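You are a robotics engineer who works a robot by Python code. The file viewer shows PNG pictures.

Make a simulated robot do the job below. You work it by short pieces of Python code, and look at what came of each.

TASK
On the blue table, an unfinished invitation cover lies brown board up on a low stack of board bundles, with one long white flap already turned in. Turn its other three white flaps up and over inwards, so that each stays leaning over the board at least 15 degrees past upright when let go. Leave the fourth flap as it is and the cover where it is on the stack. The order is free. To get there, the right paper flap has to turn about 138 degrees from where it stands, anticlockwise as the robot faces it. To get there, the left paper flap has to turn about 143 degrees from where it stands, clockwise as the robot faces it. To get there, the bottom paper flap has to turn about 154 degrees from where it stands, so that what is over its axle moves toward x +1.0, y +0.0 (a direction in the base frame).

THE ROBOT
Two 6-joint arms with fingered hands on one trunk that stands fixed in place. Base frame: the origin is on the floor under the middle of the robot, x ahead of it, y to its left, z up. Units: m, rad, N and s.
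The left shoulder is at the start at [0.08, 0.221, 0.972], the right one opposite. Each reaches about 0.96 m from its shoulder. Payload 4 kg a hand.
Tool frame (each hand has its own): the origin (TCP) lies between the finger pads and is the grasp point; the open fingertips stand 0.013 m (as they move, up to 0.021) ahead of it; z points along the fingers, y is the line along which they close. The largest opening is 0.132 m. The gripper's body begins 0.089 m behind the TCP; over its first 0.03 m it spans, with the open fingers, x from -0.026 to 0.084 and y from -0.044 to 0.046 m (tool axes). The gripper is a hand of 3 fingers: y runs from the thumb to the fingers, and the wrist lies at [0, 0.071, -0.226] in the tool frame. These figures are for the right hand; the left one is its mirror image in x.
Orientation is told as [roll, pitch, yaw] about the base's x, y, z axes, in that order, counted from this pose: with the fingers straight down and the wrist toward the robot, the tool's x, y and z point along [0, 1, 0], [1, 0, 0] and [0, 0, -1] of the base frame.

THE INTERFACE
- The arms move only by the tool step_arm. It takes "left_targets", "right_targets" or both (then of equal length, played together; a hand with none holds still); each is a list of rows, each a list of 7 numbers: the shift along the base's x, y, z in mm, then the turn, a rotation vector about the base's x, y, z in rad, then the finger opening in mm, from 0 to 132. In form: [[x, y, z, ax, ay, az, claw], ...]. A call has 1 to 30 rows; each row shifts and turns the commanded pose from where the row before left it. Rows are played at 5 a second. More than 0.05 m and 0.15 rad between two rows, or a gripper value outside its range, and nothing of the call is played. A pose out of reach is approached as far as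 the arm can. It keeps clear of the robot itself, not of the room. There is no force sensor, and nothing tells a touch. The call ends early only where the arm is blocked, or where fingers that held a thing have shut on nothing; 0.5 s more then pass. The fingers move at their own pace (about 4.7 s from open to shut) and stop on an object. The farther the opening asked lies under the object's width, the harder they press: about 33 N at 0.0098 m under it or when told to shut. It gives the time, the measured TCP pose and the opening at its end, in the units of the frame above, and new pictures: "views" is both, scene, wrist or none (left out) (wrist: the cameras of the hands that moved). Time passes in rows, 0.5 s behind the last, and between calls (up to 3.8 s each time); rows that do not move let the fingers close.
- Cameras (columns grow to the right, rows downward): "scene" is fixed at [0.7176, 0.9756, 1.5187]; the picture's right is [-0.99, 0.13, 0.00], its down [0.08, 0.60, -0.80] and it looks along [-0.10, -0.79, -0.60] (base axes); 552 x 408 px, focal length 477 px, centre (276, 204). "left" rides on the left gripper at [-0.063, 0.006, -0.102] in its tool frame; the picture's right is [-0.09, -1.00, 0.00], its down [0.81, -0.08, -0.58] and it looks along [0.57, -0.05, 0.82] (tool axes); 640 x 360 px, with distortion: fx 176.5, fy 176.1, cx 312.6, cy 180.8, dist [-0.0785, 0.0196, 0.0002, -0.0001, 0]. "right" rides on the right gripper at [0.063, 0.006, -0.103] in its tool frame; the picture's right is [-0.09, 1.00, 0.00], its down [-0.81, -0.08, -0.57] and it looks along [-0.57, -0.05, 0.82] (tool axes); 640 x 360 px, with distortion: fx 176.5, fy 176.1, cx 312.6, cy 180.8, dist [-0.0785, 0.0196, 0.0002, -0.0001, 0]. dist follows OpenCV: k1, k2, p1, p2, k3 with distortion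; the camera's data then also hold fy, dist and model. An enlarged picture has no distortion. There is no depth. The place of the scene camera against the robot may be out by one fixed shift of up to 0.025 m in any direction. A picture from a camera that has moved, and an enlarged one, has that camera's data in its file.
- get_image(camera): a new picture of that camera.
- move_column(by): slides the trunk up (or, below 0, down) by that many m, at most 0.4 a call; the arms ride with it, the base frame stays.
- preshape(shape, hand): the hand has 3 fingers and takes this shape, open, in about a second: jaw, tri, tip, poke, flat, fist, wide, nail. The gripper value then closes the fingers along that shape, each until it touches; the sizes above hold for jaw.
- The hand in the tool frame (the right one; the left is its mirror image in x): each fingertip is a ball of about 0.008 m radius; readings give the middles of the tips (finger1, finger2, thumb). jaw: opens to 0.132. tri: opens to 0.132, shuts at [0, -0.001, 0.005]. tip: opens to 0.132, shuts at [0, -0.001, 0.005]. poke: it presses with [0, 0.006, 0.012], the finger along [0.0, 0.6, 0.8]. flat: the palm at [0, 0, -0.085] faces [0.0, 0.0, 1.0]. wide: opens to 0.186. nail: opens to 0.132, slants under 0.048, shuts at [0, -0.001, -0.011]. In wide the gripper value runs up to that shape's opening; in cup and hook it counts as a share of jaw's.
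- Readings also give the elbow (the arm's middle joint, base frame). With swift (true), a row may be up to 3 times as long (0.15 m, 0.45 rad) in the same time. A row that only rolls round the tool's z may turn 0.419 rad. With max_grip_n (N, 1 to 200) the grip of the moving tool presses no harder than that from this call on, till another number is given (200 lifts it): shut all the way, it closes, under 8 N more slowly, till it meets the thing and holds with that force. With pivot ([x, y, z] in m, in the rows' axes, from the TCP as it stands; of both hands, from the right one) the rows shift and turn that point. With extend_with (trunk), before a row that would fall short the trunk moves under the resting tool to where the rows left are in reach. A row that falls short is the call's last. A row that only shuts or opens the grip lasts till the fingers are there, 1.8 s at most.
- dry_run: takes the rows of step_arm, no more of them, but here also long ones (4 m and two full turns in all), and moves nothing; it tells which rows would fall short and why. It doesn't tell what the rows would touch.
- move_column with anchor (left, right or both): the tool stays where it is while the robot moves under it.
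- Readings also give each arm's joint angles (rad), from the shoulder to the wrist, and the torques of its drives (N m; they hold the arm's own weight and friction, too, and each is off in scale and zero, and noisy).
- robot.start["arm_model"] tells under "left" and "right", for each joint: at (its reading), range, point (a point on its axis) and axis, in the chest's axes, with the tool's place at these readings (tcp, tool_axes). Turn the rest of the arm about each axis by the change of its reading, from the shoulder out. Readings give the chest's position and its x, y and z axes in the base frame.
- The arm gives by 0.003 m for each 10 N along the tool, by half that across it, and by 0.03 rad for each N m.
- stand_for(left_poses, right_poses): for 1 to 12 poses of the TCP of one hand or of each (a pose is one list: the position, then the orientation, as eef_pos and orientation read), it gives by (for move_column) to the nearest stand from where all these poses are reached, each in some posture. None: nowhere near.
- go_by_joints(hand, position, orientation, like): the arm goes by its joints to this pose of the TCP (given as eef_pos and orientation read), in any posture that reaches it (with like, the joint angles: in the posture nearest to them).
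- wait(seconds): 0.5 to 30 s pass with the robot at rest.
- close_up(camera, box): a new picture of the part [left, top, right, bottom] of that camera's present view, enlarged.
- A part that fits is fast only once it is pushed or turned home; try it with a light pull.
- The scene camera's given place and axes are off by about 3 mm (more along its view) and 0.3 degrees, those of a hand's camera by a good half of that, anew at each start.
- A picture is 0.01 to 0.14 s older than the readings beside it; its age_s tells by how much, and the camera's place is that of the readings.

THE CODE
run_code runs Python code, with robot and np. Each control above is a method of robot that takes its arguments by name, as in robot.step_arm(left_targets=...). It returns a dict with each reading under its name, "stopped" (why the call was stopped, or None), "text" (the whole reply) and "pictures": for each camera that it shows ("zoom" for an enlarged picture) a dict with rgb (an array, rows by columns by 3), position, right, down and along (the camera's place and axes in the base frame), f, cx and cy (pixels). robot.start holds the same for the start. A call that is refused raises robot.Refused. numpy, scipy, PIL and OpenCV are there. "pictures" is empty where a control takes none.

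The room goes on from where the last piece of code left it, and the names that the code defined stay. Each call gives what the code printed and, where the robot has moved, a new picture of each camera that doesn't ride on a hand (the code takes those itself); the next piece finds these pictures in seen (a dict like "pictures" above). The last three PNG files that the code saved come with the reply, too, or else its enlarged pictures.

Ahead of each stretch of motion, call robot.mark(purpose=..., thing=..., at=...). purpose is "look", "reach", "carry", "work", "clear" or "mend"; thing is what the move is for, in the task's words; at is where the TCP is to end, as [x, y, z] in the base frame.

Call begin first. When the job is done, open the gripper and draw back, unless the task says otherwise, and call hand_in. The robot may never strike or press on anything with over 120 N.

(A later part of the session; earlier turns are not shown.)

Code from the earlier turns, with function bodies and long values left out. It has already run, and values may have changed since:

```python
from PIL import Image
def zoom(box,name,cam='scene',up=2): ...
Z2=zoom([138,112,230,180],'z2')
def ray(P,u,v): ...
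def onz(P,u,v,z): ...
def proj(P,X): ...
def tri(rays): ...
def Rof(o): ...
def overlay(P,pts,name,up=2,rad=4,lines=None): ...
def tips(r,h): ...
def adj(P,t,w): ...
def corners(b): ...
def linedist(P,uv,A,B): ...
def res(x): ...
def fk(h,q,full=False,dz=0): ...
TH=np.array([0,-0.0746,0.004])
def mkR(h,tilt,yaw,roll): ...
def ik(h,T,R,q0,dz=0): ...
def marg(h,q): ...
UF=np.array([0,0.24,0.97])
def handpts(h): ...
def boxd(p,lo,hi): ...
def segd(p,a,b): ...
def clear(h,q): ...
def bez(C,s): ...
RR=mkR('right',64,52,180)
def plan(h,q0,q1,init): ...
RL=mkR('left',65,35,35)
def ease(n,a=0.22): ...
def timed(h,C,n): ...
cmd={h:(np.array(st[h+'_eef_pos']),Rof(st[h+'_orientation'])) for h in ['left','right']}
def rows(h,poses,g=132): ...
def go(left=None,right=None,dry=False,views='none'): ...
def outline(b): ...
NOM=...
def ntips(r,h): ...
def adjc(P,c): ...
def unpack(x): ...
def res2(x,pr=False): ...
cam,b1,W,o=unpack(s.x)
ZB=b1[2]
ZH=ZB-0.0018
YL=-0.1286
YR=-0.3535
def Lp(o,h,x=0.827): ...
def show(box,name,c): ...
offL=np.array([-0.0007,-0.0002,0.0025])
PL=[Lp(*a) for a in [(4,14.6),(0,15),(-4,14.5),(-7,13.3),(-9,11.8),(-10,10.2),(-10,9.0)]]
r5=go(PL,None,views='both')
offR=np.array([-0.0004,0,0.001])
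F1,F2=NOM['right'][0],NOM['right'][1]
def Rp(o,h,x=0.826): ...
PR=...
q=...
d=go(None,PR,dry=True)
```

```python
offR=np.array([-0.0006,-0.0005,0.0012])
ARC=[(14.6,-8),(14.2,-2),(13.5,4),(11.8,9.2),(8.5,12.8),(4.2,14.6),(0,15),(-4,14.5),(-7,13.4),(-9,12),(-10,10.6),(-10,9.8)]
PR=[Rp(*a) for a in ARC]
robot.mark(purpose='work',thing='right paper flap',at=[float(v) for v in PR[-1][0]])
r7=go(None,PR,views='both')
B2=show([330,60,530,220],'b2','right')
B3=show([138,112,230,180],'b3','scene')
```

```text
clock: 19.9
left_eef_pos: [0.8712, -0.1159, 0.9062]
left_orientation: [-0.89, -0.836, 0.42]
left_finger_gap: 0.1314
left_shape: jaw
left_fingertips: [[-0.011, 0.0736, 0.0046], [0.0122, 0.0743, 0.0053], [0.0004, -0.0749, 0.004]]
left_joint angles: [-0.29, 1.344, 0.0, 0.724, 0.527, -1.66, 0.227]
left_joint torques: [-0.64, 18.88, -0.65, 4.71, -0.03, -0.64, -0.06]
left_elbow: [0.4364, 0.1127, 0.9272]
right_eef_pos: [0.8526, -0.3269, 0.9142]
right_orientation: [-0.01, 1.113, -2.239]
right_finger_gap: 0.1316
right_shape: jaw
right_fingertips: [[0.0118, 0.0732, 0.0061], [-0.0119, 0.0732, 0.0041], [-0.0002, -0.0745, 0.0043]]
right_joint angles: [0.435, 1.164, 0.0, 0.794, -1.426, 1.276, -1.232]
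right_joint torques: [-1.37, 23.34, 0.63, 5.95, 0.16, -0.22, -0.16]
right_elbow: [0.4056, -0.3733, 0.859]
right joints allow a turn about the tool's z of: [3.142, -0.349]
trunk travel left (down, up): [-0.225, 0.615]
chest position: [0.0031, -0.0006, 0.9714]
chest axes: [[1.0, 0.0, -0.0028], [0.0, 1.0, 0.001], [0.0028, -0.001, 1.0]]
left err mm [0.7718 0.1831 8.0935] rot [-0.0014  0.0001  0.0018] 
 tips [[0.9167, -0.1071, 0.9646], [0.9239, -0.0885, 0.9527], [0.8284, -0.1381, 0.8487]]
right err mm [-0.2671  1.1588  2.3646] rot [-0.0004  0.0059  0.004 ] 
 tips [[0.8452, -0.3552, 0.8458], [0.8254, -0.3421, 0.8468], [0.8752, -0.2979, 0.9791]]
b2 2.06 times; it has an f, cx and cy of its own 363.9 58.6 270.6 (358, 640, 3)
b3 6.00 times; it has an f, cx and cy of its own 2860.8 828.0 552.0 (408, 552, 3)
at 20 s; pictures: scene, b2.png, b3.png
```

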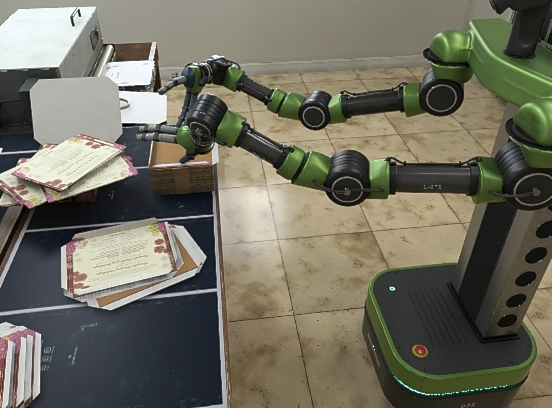

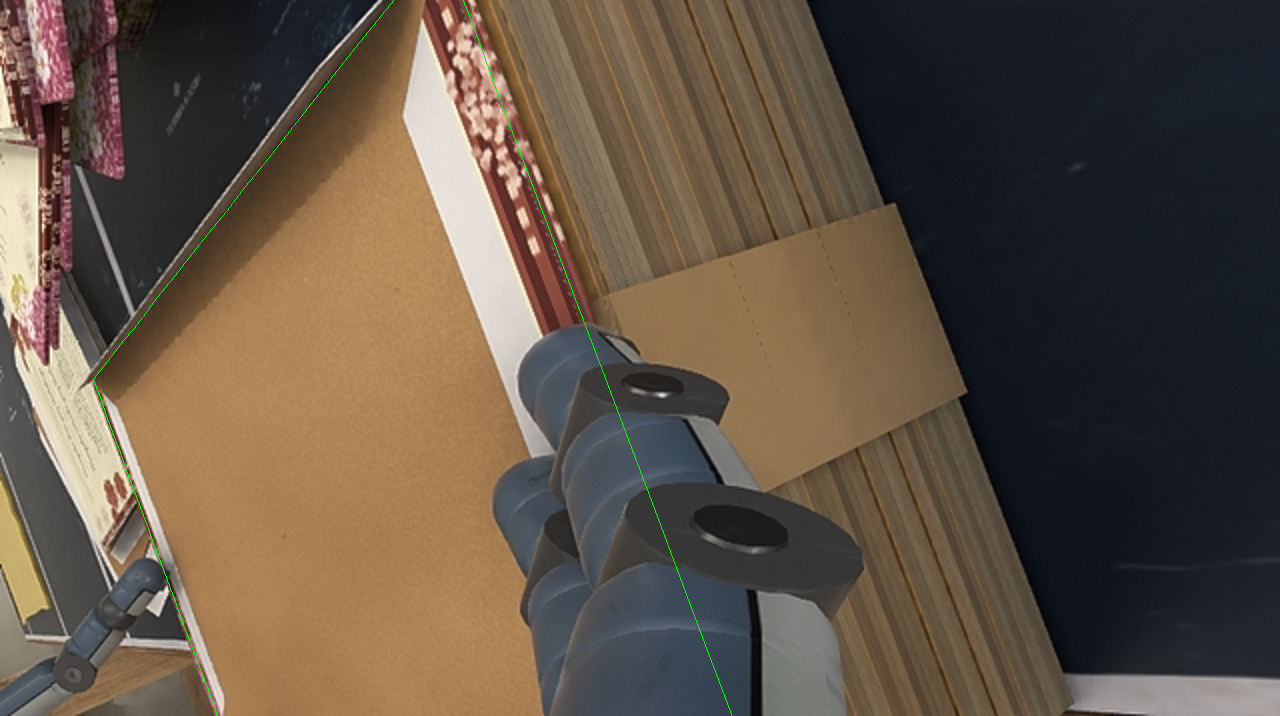

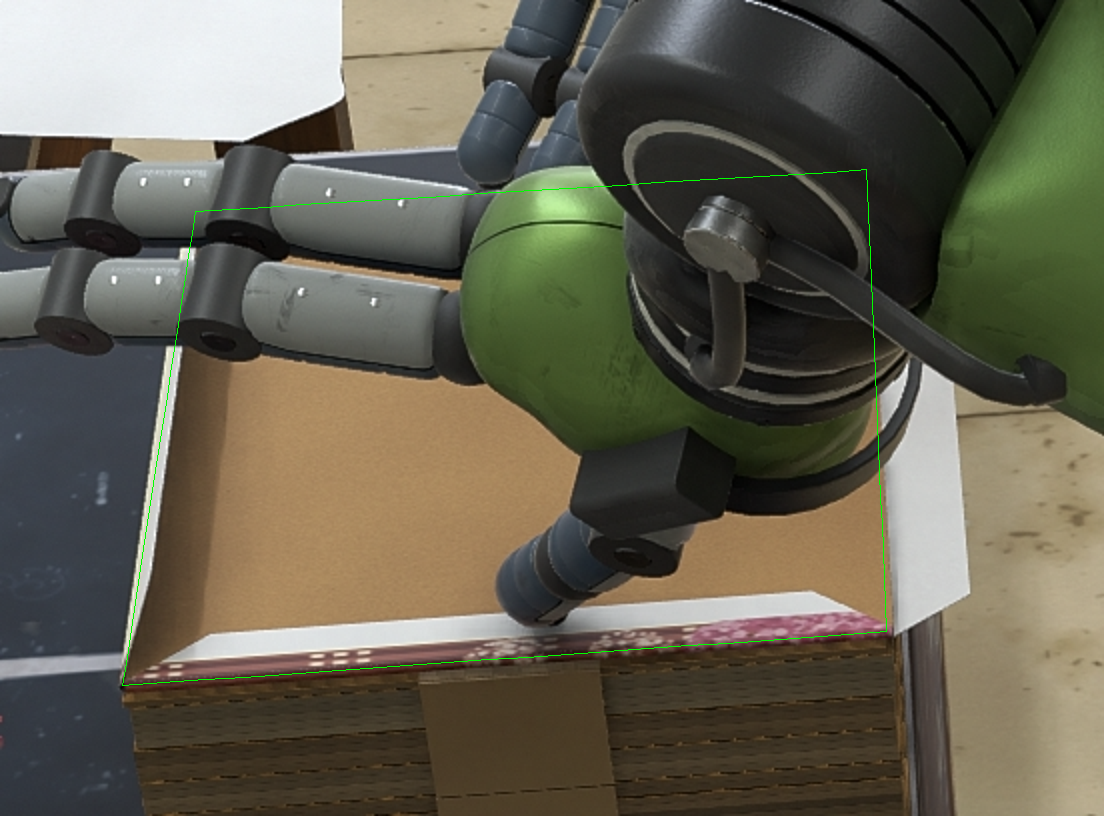

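```python
XN=0.7487
RB=mkR('right',62,25,180);print(RB@UF)
def Bp(o,h,y=-0.262,R=None):
    R=RB if R is None else R
    return (np.array([XN-o/1000,y,ZH+h/1000])-offR-R@F1,R)
PR=[Rp(-9.5,14),Rp(-8,23),Rp(-8,34,0.823)]
for (o_,h_,y_),k in zip([(-80,42,-0.351),(-58,44,-0.334),(-32,41,-0.314),(-6,34,-0.294),(17,23,-0.278),(32,8,-0.267),(35,-8,-0.262),(29,-19,-0.262),(21,-22,-0.262),(16,-21,-0.262)],[0.06,0.2,0.38,0.56,0.74,0.88,0.97,1,1,1]):
    PR.append(Bp(o_,h_,y_,mkR('right',64-2*k,52-27*k,180)))
def sph(h,T,R):
    s=1 if h=='right' else -1
    H=np.r_[handpts(h),[[-s*0.07,0,-0.135,0.03]]];return T+H[:,:3]@R.T,H[:,3]
WL,rl=sph('left',*cmd['left'])
mins=[]
for T,R in PR+[Bp(*a) for a in ARC]+[Bp(-8,40)]:
    WR,rr=sph('right',T,R);mins.append((np.linalg.norm(WL[:,None]-WR[None],axis=2)-rl[:,None]-rr[None]).min())
print(np.round(mins,3))
d=go(None,PR,dry=True)
if 'every row' in d['text'] and min(mins)>0.025:
    robot.mark(purpose='reach',thing='bottom paper flap',at=[float(v) for v in PR[-1][0]])
    r8=go(None,PR,views='both')
    B1=show([300,0,640,250],'b1','left')
    B2=show([300,0,530,220],'b2','right')
    B3=show([138,112,230,180],'b3','scene')
```

```text
[ 0.6741  0.3143 -0.6673]
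[0.177 0.18  0.179 0.168 0.147 0.123 0.101 0.085 0.077 0.077 0.081 0.083 0.083 0.079 0.078 0.077 0.077 0.077 0.078 0.079 0.081 0.082 0.083 0.083 0.083 0.084]
right_targets 13 30.93933351310084 0.08505525470383886
every row is in reach
right fingertips at the last pose, as now bent (base frame): [[0.734, -0.261, 0.814], [0.723, -0.24, 0.814], [0.79, -0.222, 0.945]]
clock: 23.5
left_eef_pos: [0.8711, -0.1161, 0.906]
left_orientation: [-0.892, -0.833, 0.419]
left_finger_gap: 0.1314
left_shape: jaw
left_fingertips: [[-0.011, 0.0736, 0.0046], [0.0122, 0.0743, 0.0053], [0.0004, -0.0749, 0.004]]
left_joint angles: [-0.29, 1.346, 0.0, 0.723, 0.529, -1.66, 0.227]
left_joint torques: [-0.12, 19.51, -0.63, 5.25, -0.32, -0.48, -0.06]
left_elbow: [0.4405, 0.1141, 0.9278]
right_eef_pos: [0.7549, -0.2372, 0.8796]
right_orientation: [-0.007, 1.081, -2.712]
right_finger_gap: 0.1321
right_shape: jaw
right_fingertips: [[0.0121, 0.0741, 0.0053], [-0.0125, 0.074, 0.0059], [-0.0002, -0.0745, 0.0043]]
right_joint angles: [0.243, 0.578, 0.0, 1.904, -2.229, 0.887, -0.517]
right_joint torques: [-0.69, 18.03, 0.43, 6.07, 0.38, -0.87, -0.17]
right_elbow: [0.3103, -0.2781, 0.679]
right joints allow a turn about the tool's z of: [0.524, -1.92]
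trunk travel left (down, up): [-0.225, 0.615]
chest position: [0.0031, -0.0003, 0.9714]
chest axes: [[1.0, 0.0, -0.0028], [0.0, 1.0, 0.0007], [0.0028, -0.0007, 1.0]]
left err mm [ 0.6718 -0.0169  7.8935] rot [-0.0038  0.0023 -0.0007] 
 tips [[0.9168, -0.1072, 0.9643], [0.924, -0.0887, 0.9524], [0.8281, -0.1384, 0.8487]]
right err mm [-1.0247  1.0611 -0.4182] rot [ 0.0025  0.0024 -0.0006] 
 tips [[0.7326, -0.2607, 0.8117], [0.7227, -0.2382, 0.8116], [0.7901, -0.2208, 0.9433]]
b1 1.32 times; it has an f, cx and cy of its own 233.8 106.9 260.5 (358, 640, 3)
b2 1.50 times; it has an f, cx and cy of its own 264.9 152.9 294.5 (358, 640, 3)
b3 6.00 times; it has an f, cx and cy of its own 2860.8 828.0 552.0 (408, 552, 3)
at 24 s; pictures: scene, b1.png, b2.png, b3.png
```

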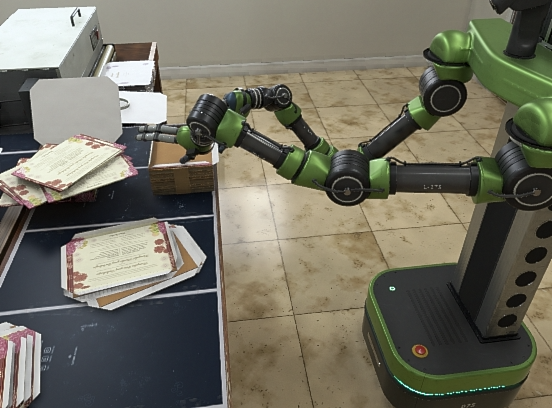

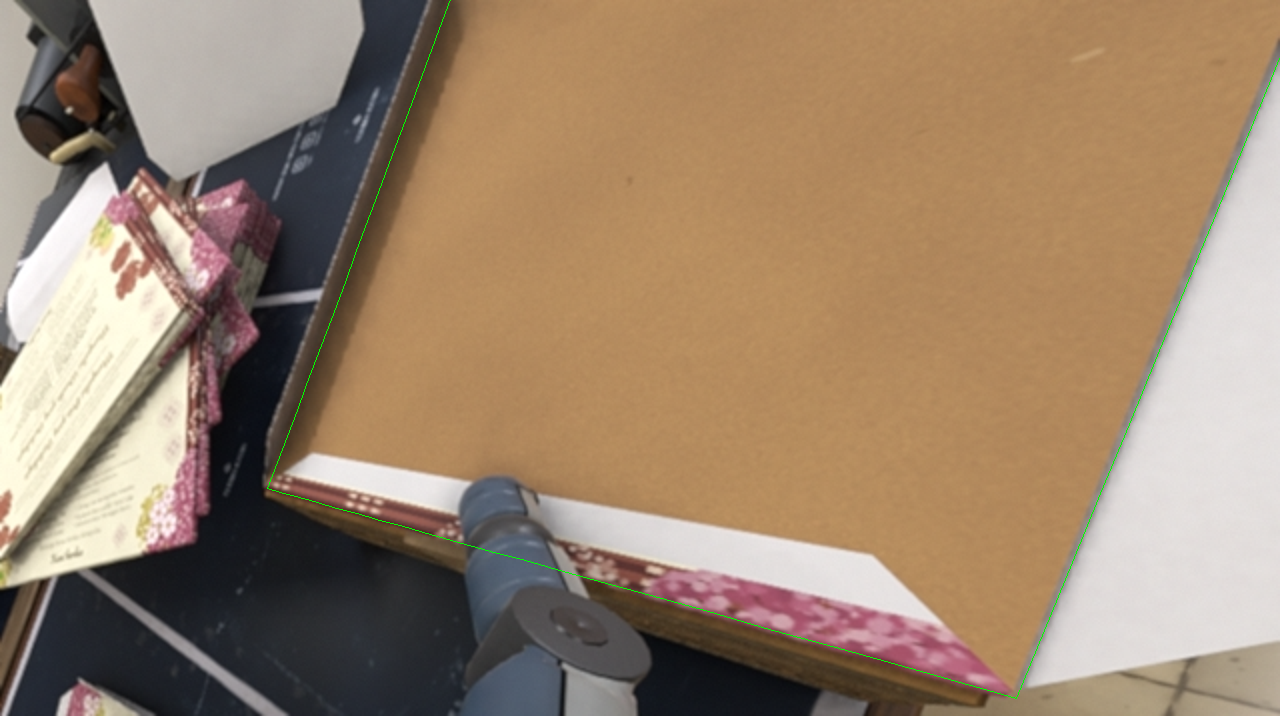

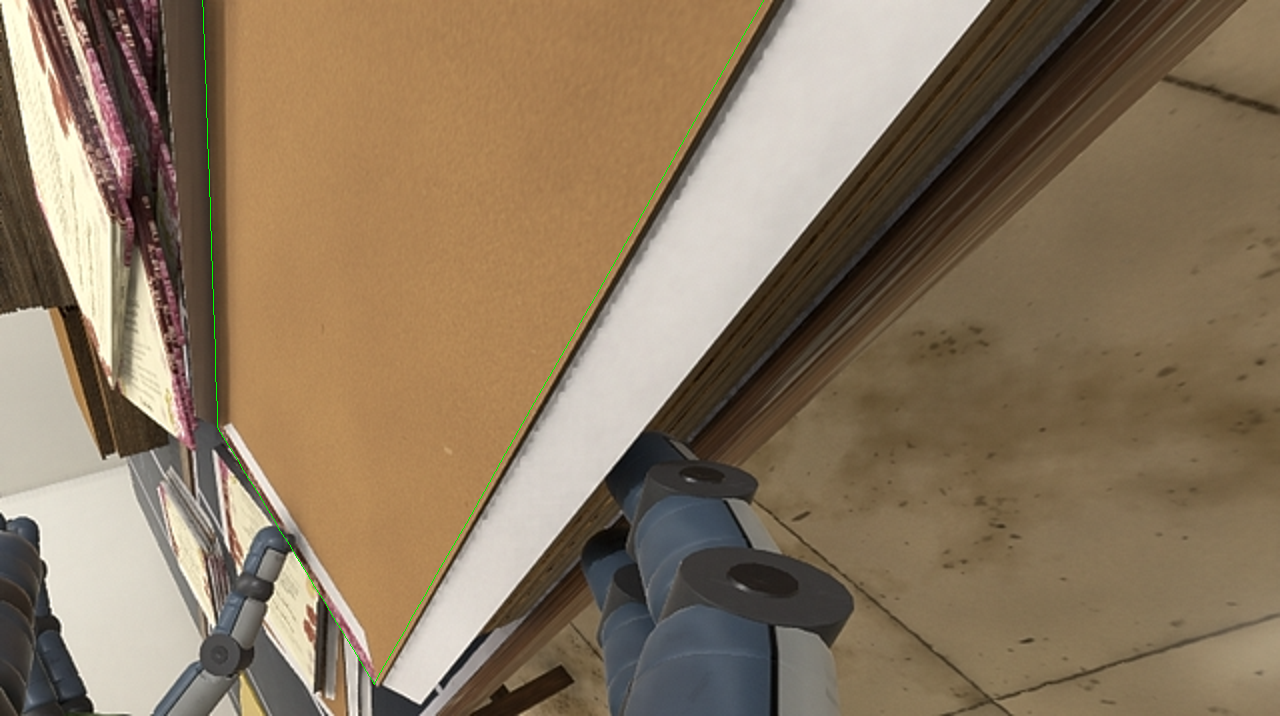

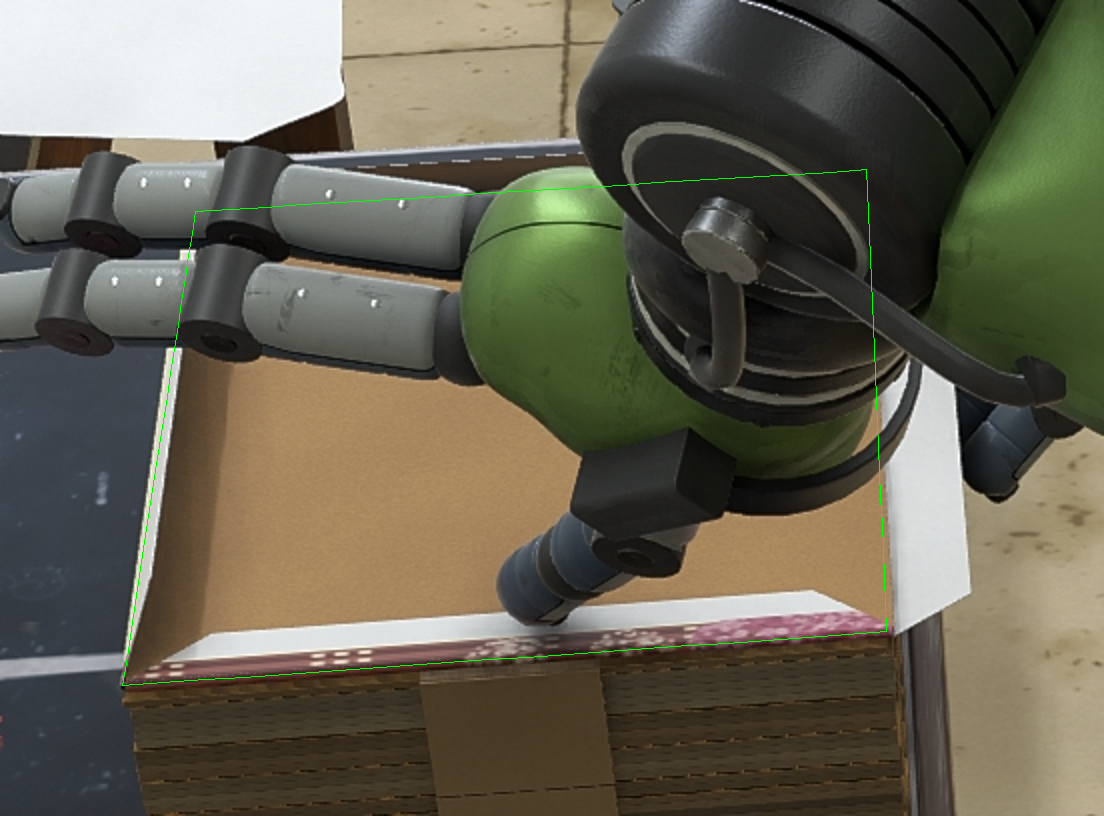

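```python
offR=np.array([-0.0006,-0.0005,0.0003]);XN=0.7484
PR=[Bp(*a) for a in [(15,-15)]+ARC[:-1]+[(-10,9.4)]]
robot.mark(purpose='work',thing='bottom paper flap',at=[float(v) for v in PR[-1][0]])
r9=go(None,PR,views='both')
B1=show([300,0,640,250],'b1','left')
B2=show([300,0,530,220],'b2','right')
B3=show([138,112,230,180],'b3','scene')
```

```text
clock: 26.6
left_eef_pos: [0.8712, -0.1159, 0.9057]
left_orientation: [-0.892, -0.833, 0.419]
left_finger_gap: 0.1314
left_shape: jaw
left_fingertips: [[-0.011, 0.0736, 0.0046], [0.0122, 0.0743, 0.0053], [0.0004, -0.0749, 0.004]]
left_joint angles: [-0.291, 1.346, 0.0, 0.723, 0.529, -1.66, 0.227]
left_joint torques: [0.08, 19.77, -0.78, 4.68, -0.4, -0.44, -0.07]
left_elbow: [0.4395, 0.1121, 0.9251]
right_eef_pos: [0.7799, -0.2375, 0.9137]
right_orientation: [-0.007, 1.081, -2.712]
right_finger_gap: 0.1321
right_shape: jaw
right_fingertips: [[0.0123, 0.073, 0.006], [-0.0125, 0.074, 0.0059], [-0.0002, -0.0745, 0.0043]]
right_joint angles: [0.229, 0.686, 0.0, 1.82, -2.26, 0.897, -0.485]
right_joint torques: [-1.25, 18.21, 0.59, 5.64, 0.35, -0.87, -0.16]
right_elbow: [0.3388, -0.2839, 0.7058]
right joints allow a turn about the tool's z of: [0.524, -1.92]
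trunk travel left (down, up): [-0.225, 0.615]
chest position: [0.0031, -0.0003, 0.9714]
chest axes: [[1.0, 0.0, -0.0028], [0.0, 1.0, 0.0007], [0.0028, -0.0007, 1.0]]
left err mm [0.7718 0.1831 7.5935] rot [-0.0038  0.0023 -0.0007] 
 tips [[0.9169, -0.107, 0.964], [0.9241, -0.0885, 0.9521], [0.8282, -0.1382, 0.8484]]
right err mm [-1.7247  0.7611  2.3818] rot [ 0.0025  0.0024 -0.0006] 
 tips [[0.7587, -0.2607, 0.8464], [0.7477, -0.2385, 0.8457], [0.8151, -0.2211, 0.9774]]
b1 1.32 times; it has an f, cx and cy of its own 233.8 106.9 260.5 (358, 640, 3)
b2 1.50 times; it has an f, cx and cy of its own 264.9 152.9 294.5 (358, 640, 3)
b3 6.00 times; it has an f, cx and cy of its own 2860.8 828.0 552.0 (408, 552, 3)
at 27 s; pictures: scene, b1.png, b2.png, b3.png
```

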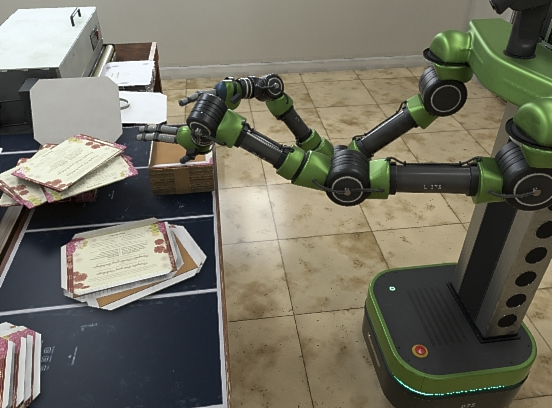

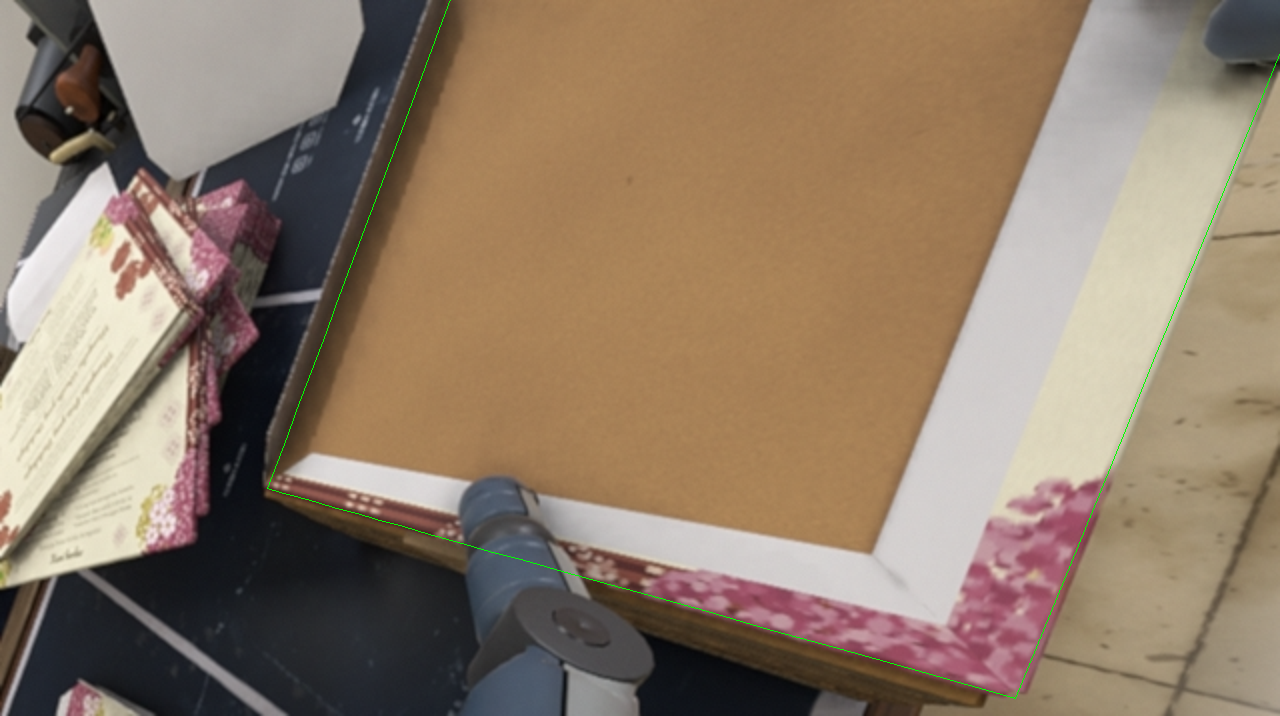

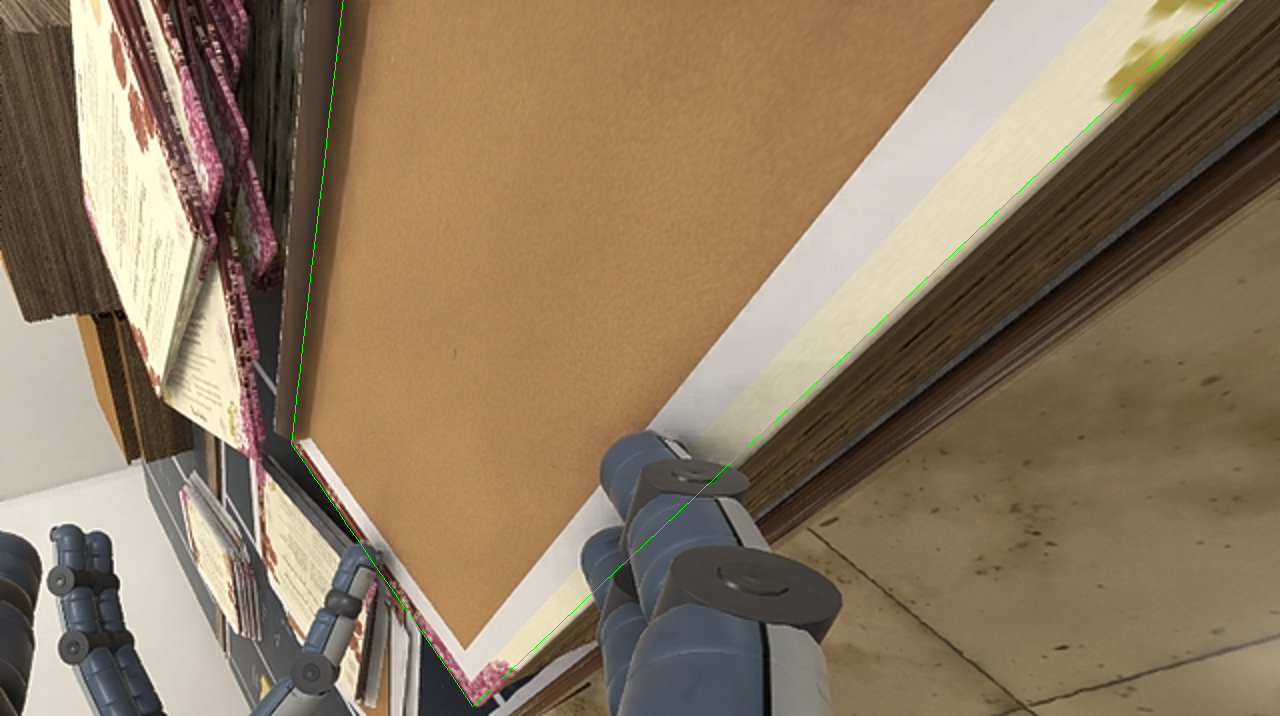

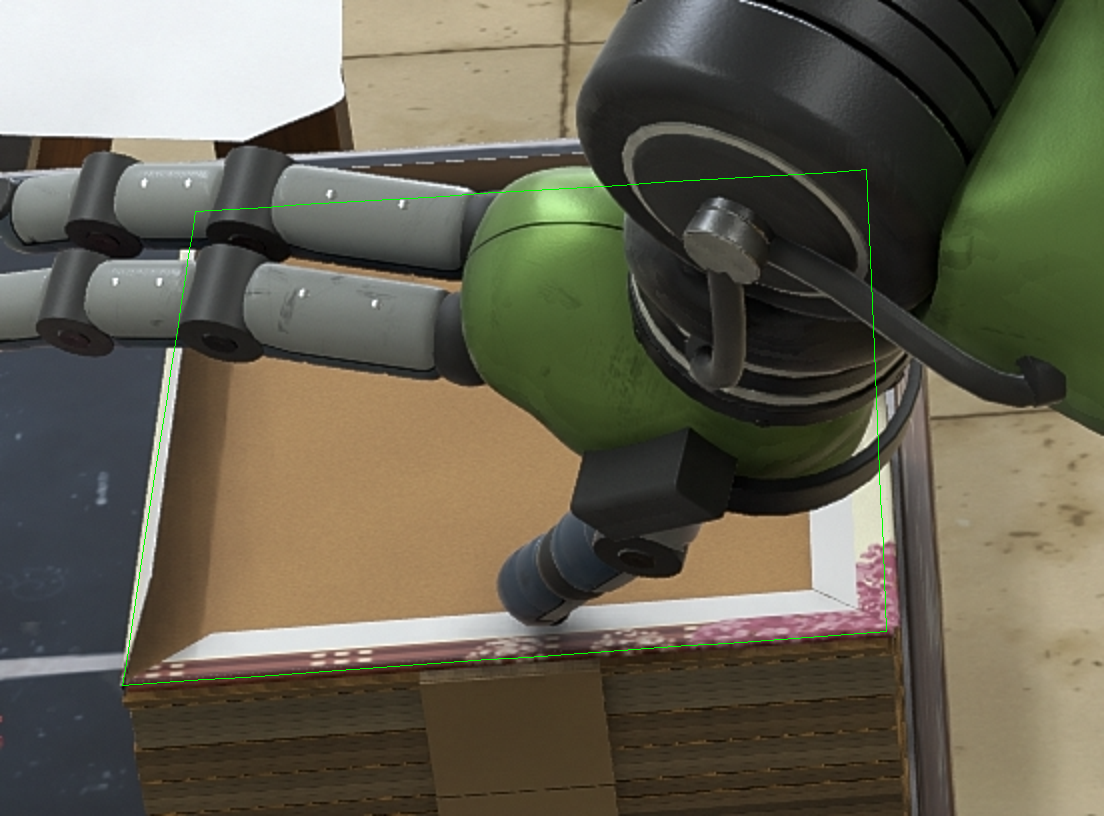

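```python
PL=[Lp(-10,13),Lp(-9.5,20),Lp(-8,31),Lp(-7,46)]
PR=[Bp(-10,13),Bp(-9.5,20),Bp(-8,31),Bp(-6,45)]
a=PL[-1][0]+RL@TH;b=PR[-1][0]+RB@F1
ks=np.array([0.15,0.33,0.52,0.7,0.85,0.95,1.0])
for p,k in zip(bez([a,a+[0,0,0.06],np.array([0.775,-0.085,1.005])],ks),ks):
    R=mkR('left',65+20*k,35,35);PL.append((p-R@TH,R))
for p in bez([b,b+[-0.01,0,0.045],np.array([0.68,-0.30,0.95])],ks): PR.append((p-RB@F1,RB))
q=r9['left_joint angles']
for T,R in PL[4::2]:
    q,e_=ik('left',T,R,q);print(q.round(2),round(e_,5))
d=go(PL,PR,dry=True)
if 'every row' in d['text']:
    robot.mark(purpose='clear',thing='invitation cover',at=[float(v) for v in PR[-1][0]])
    r10=go(PL,PR,views='both')
    E1=zoom([340,0,640,250],'b1','left')
    E2=zoom([300,20,500,200],'b2','right')
    E3=zoom([138,112,230,180],'b3','scene')
```

```text
[-0.28  1.38  0.    0.75  0.54 -1.68  0.24] 0.0
[-0.26  1.3   0.    1.03  0.6  -1.73  0.28] 0.0
[-0.22  1.23  0.    1.28  0.66 -1.78  0.33] 0.0
[-0.2   1.2   0.    1.39  0.7  -1.81  0.35] 0.0
left_targets 11 30.895087801209183 0.06632251157578466
right_targets 11 21.464302559267832 0.0
every row is in reach
left fingertips at the last pose, as now bent (base frame): [[0.828, -0.03, 1.135], [0.838, -0.014, 1.121], [0.775, -0.085, 1.006]]
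right fingertips at the last pose, as now bent (base frame): [[0.68, -0.3, 0.951], [0.67, -0.278, 0.951], [0.737, -0.26, 1.083]]
clock: 29.2
left_eef_pos: [0.8012, -0.0507, 1.0681]
left_orientation: [-1.417, -0.954, 0.838]
left_finger_gap: 0.1314
left_shape: jaw
left_fingertips: [[-0.011, 0.0736, 0.0046], [0.0122, 0.0743, 0.0053], [0.0004, -0.0749, 0.004]]
left_joint angles: [-0.197, 1.204, 0.0, 1.405, 0.702, -1.822, 0.368]
left_joint torques: [0.92, 23.61, -0.74, 6.7, 0.56, 0.69, -0.15]
left_elbow: [0.4332, 0.1484, 0.8756]
right_eef_pos: [0.7023, -0.2762, 1.0192]
right_orientation: [-0.008, 1.082, -2.714]
right_finger_gap: 0.1315
right_shape: jaw
right_fingertips: [[0.0116, 0.0738, 0.0058], [-0.0125, 0.074, 0.0059], [-0.0002, -0.0745, 0.0043]]
right_joint angles: [0.356, 0.831, 0.0, 2.025, -2.285, 1.164, -0.22]
right_joint torques: [-0.89, 19.07, 0.88, 3.73, 0.2, -0.87, -0.16]
right_elbow: [0.3634, -0.3271, 0.7486]
left joints allow a turn about the tool's z of: [3.316, -2.618]
right joints allow a turn about the tool's z of: [0.698, -1.571]
trunk travel left (down, up): [-0.225, 0.615]
chest position: [0.0031, -0.0016, 0.971]
chest axes: [[1.0, 0.0, -0.0037], [0.0, 1.0, 0.0009], [0.0037, -0.0009, 1.0]]
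left err mm [0.5587 0.0187 1.8752] rot [0.0006 0.0014 0.0039] 
 tips [[0.8288, -0.0294, 1.134], [0.8395, -0.0132, 1.1213], [0.7757, -0.0849, 1.0064]]
right err mm [-0.3247  0.5611  1.5145] rot [ 0.0034  0.0017 -0.0017] 
 tips [[0.6803, -0.2989, 0.9513], [0.6701, -0.2771, 0.9511], [0.7375, -0.2599, 1.083]]
b1 1.32 times; it has an f, cx and cy of its own 233.6 80.0 259.7 (358, 640, 3)
b2 1.83 times; it has an f, cx and cy of its own 323.7 145.8 320.4 (358, 640, 3)
b3 6.00 times; it has an f, cx and cy of its own 2860.8 828.0 552.0 (408, 552, 3)
at 29 s; pictures: scene, b1.png, b2.png, b3.png
```

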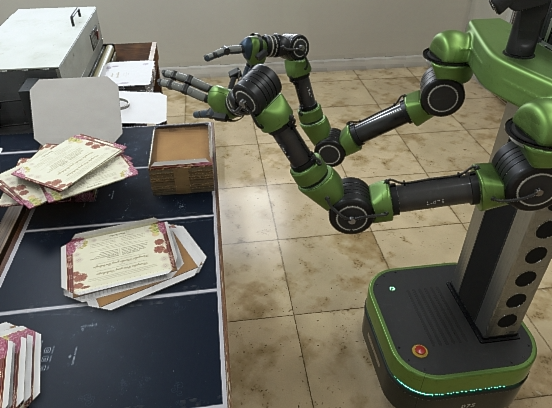

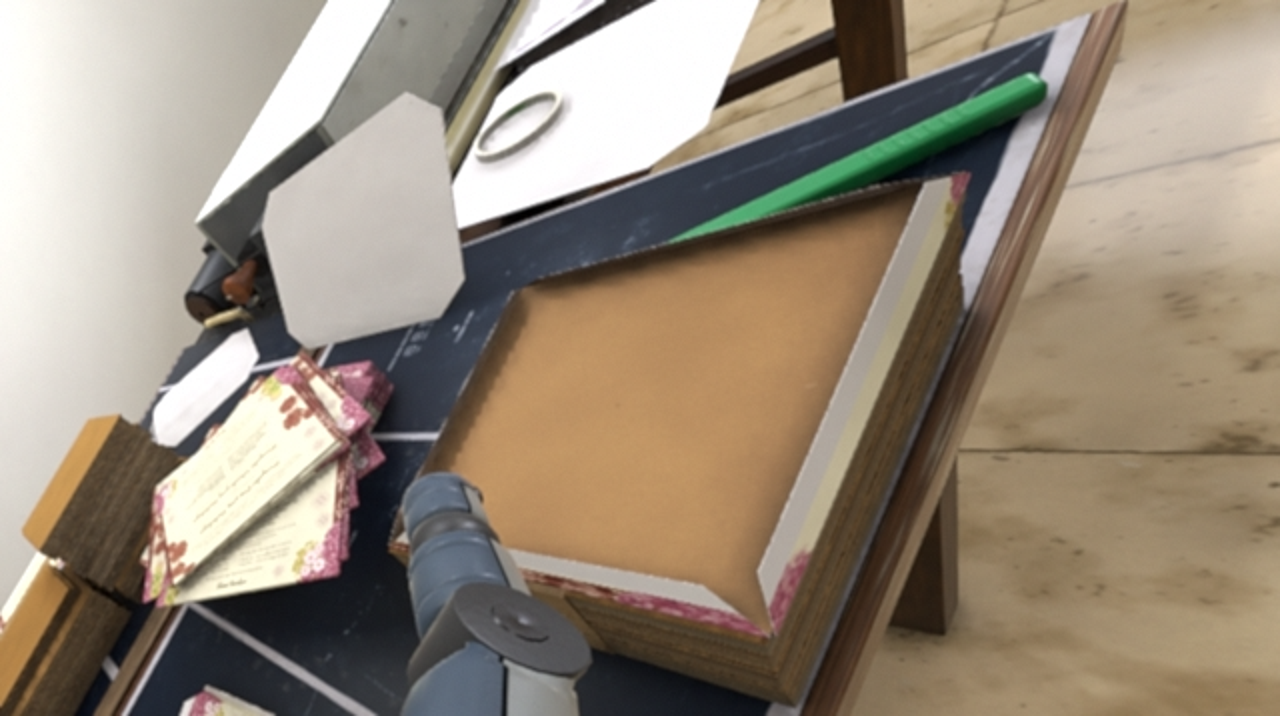

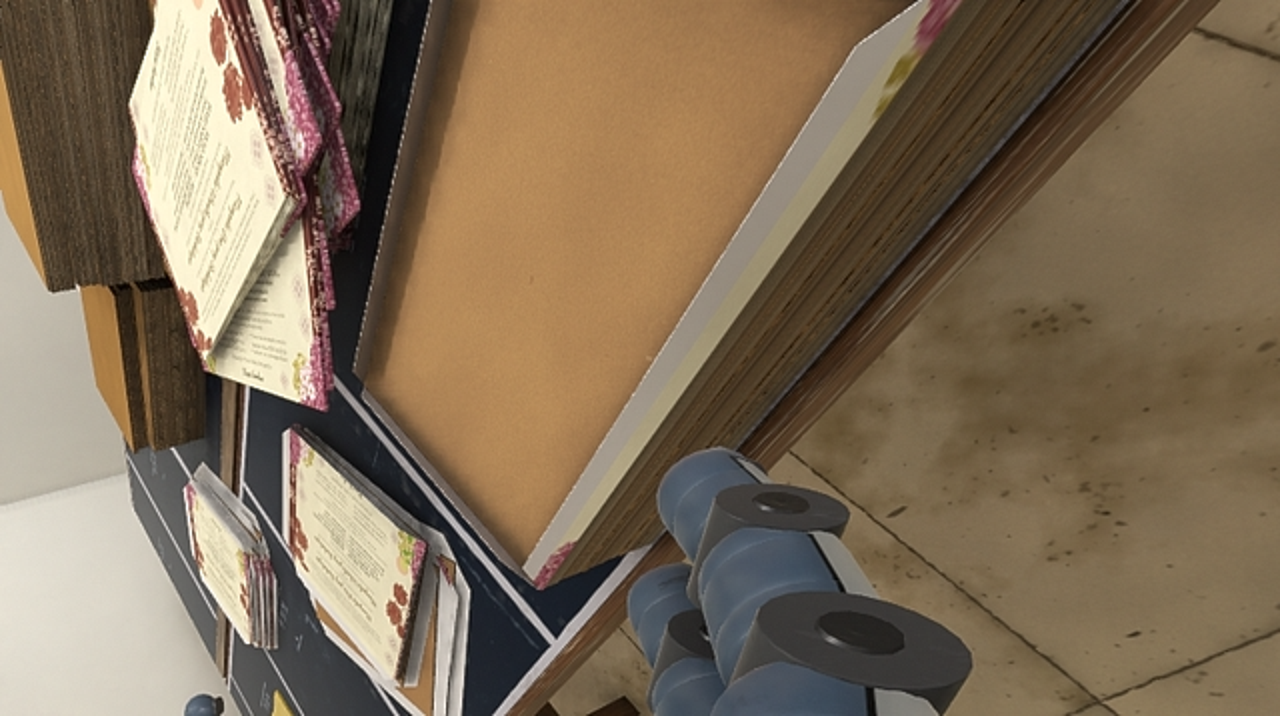

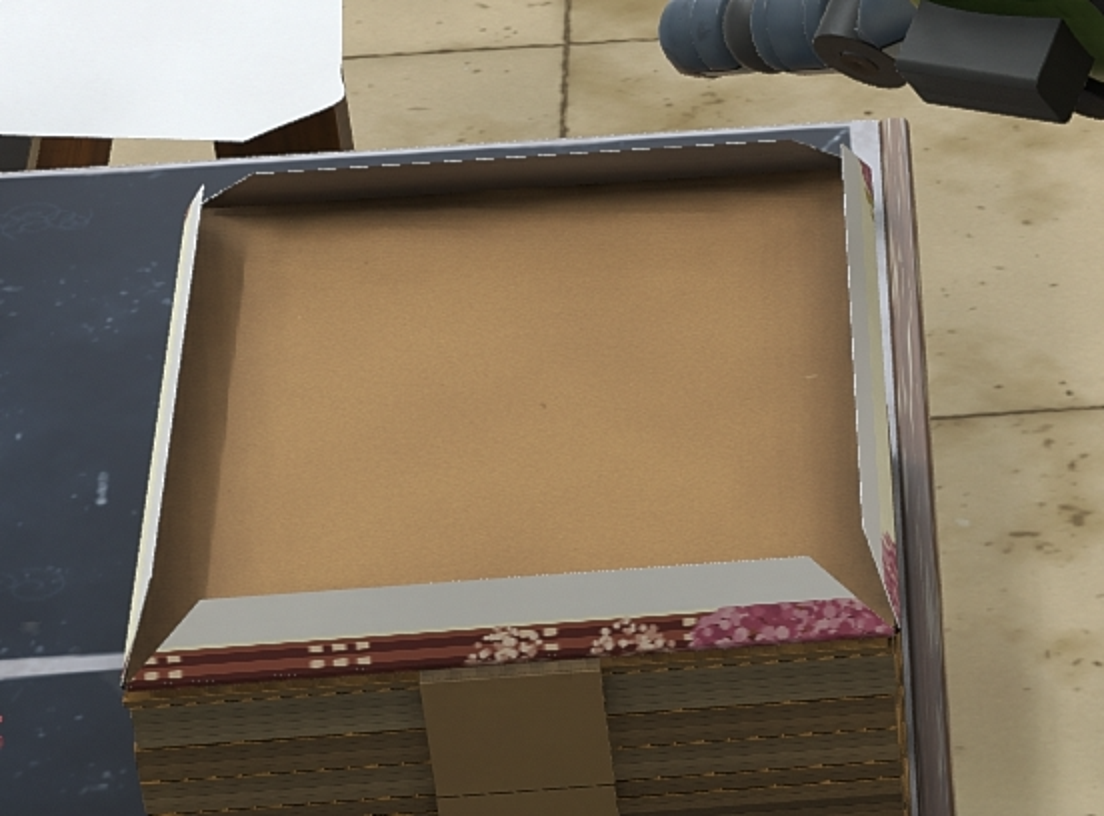

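```python
e1,e2,e3=adjc(E1,cam['l']),adjc(E2,cam['r']),adjc(E3,cam['s'])
sh=onz(e3,543/2,406/2,ZB)-onz(adjc(Z2,cam['s']),540/2,409/2,ZB);print('cover shift',sh)
def T_(*a): return tri([ray(P,u/2,v/2) for P,u,v in a])
for n,(X,er),ax,hg,sg in [('left',T_((e3,808,556),(e1,698,584)),1,YL+sh[1],-1),('bottom L',T_((e3,862,524),(e1,757,571),(e2,523,568)),0,0.7497+sh[0],1),('bottom R',T_((e3,841,143),(e1,923,181),(e2,854,46)),0,0.7497+sh[0],1)]:
    print(n,X,np.round(er,4),'past upright',np.degrees(np.arctan2(sg*(X[ax]-hg),X[2]-ZH)))
for a in [10,15,20,25,30,35]:
    s_,c_=0.0185*np.sin(np.radians(a)),0.0185*np.cos(np.radians(a))
    print(a,'right (787,140):',proj(e3,np.array([0.7675,YR+s_,ZH+c_])+sh)[0]*2,'bottom (862,524):',proj(e3,np.array([0.7497+s_,-0.1466,ZH+c_])+sh)[0]*2,'left (698,584):',proj(e1,np.array([0.7672,YL-s_,ZH+c_])+sh)[0]*2)
G1=zoom([325,100,400,175],'g1','right');g1=adjc(G1,cam['r'])
overlay(g1,[np.array([x,YL-0.0185*np.sin(np.radians(a)),ZH+0.0185*np.cos(np.radians(a))])+sh for a in (0,15,30,45) for x in (0.9025,0.83)],'g1',lines=outline(b1+np.r_[sh,0,0,0]))
G2=zoom([440,170,560,250],'g2','left')
G3=zoom([138,112,230,180],'g3')
```

```text
cover shift [-0.0007 -0.0014  0.    ]
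left [ 0.767  -0.1404  0.8509] [0.0009 0.0009] past upright 32.47395628890843
bottom L [ 0.7533 -0.1491  0.8529] [0.0003 0.001  0.0012] past upright 13.14846759081558
bottom R [ 0.7542 -0.3365  0.8537] [0.001  0.0014 0.0013] past upright 15.187055057892504
10 right (787,140): [793.2233 119.5567] bottom (862,524): [867.992  526.1903] left (698,584): [694.6598 599.0611]
15 right (787,140): [793.4196 123.6231] bottom (862,524): [861.1551 527.9922] left (698,584): [696.3811 596.0198]
20 right (787,140): [793.6637 128.1107] bottom (862,524): [854.531 530.297] left (698,584): [698.1452 593.2016]
25 right (787,140): [793.9537 132.9849] bottom (862,524): [848.1715 533.0865] left (698,584): [699.9371 590.629 ]
30 right (787,140): [794.2875 138.2081] bottom (862,524): [842.1259 536.3387] left (698,584): [701.7415 588.3222]
35 right (787,140): [794.6624 143.7397] bottom (862,524): [836.4413 540.028 ] left (698,584): [703.5433 586.2984]
g1 4.59 times; it has an f, cx and cy of its own 809.9 83.7 384.9 (358, 640, 3)
g2 4.14 times; it has an f, cx and cy of its own 730.3 -509.1 48.8 (358, 640, 3)
g3 6.00 times; it has an f, cx and cy of its own 2860.8 828.0 552.0 (408, 552, 3)
at 29 s; pictures: g1.png, g2.png, g3.png
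```

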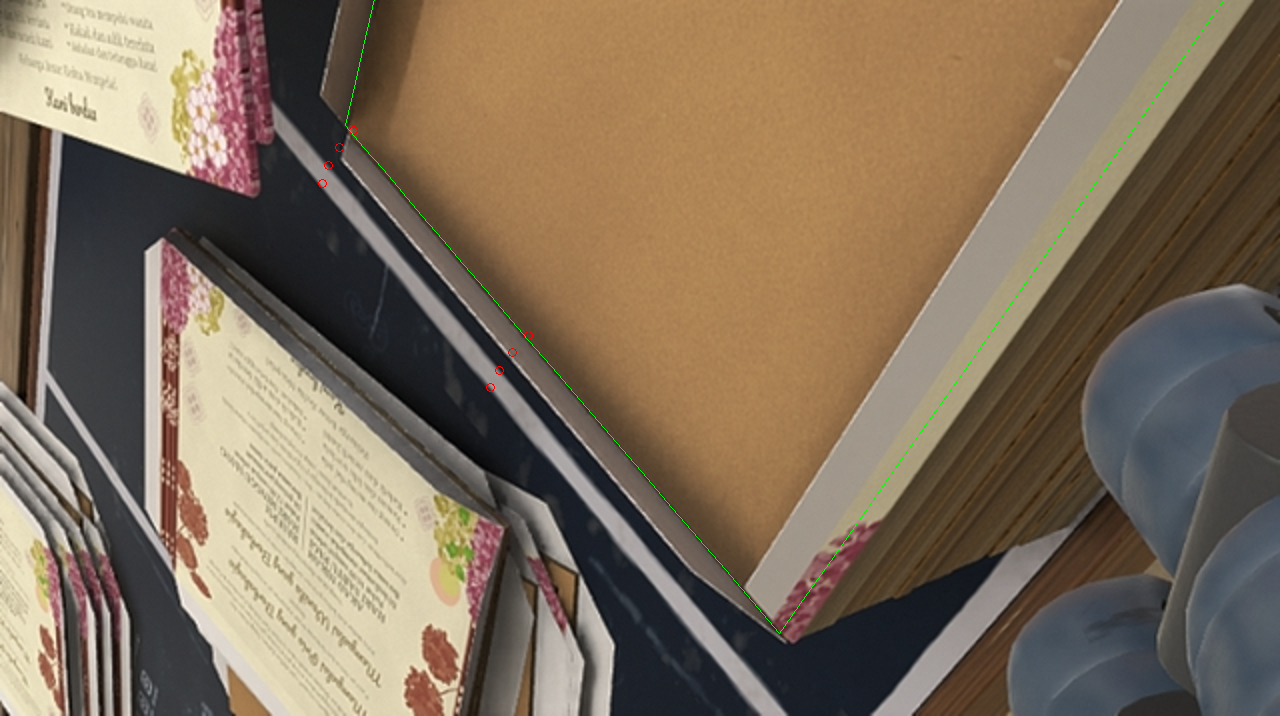

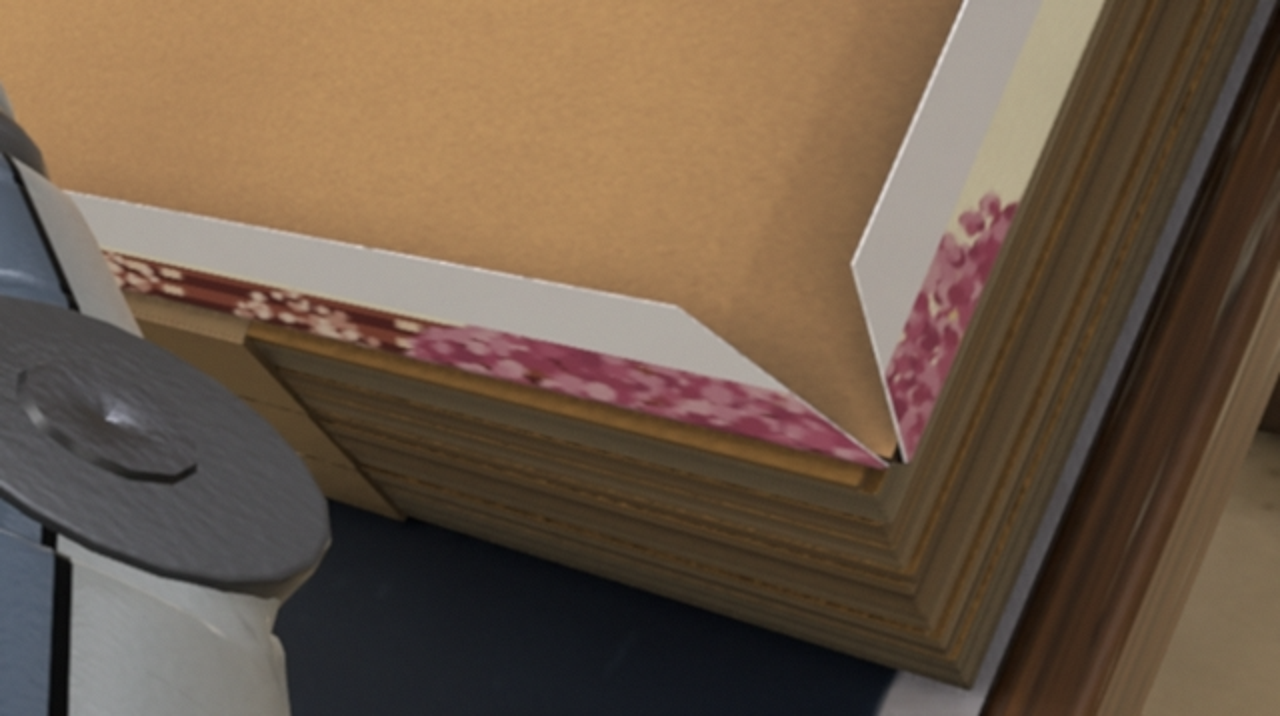

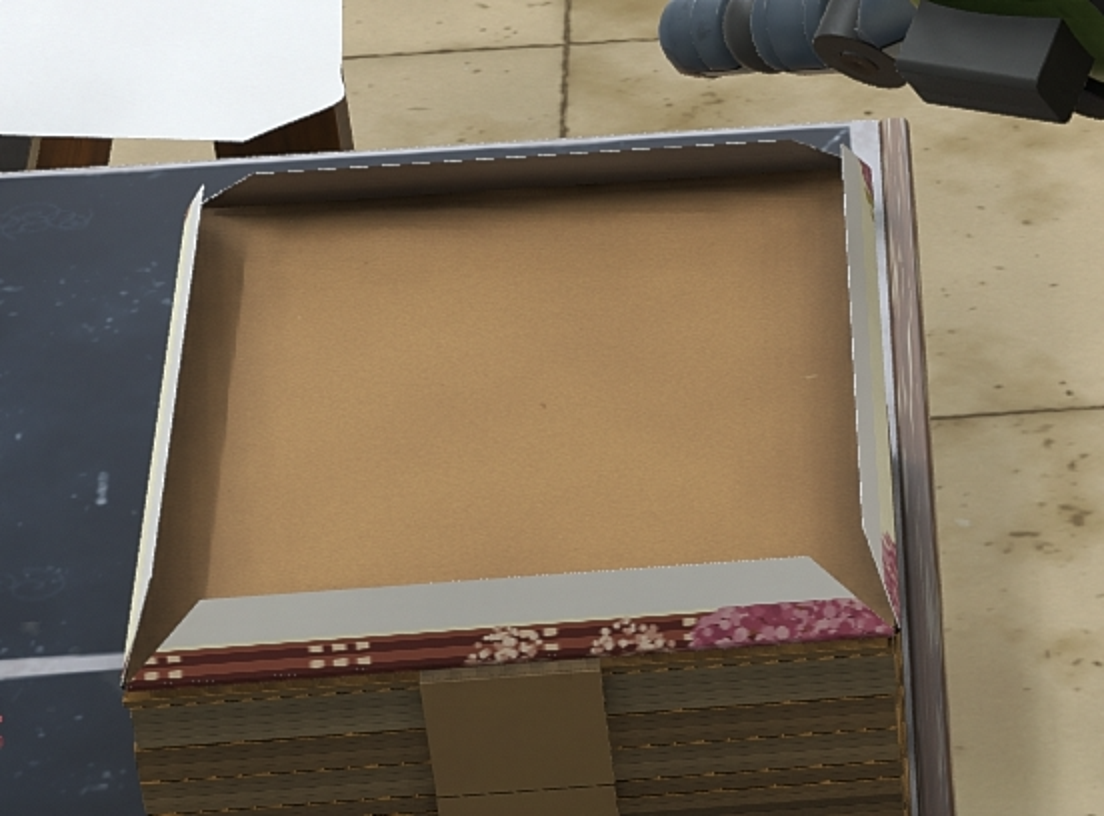

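```python
def crop(P,box,up):
    im=Image.fromarray(P['rgb']).crop(box);return im.resize((im.width*up,im.height*up),Image.BICUBIC)
c1=crop(G3,(395,250,465,330),10);c2=crop(G3,(385,55,455,135),10)
im=Image.new('RGB',(1400,800));im.paste(c1,(0,0));im.paste(c2,(700,0));im.save('c1.png')
c3=crop(G2,(330,120,490,250),6);c4=crop(G1,(340,260,420,340),10)
im=Image.new('RGB',(1760,800));im.paste(c3,(0,0));im.paste(c4,(960,0));im.save('c2.png')
c5=crop(G3,(45,275,115,355),10);c6=crop(Z2,(45,275,115,355),10)
im=Image.new('RGB',(1400,800));im.paste(c5,(0,0));im.paste(c6,(700,0));im.save('c3.png')
```

```text
at 29 s; pictures: c1.png, c2.png, c3.png
```

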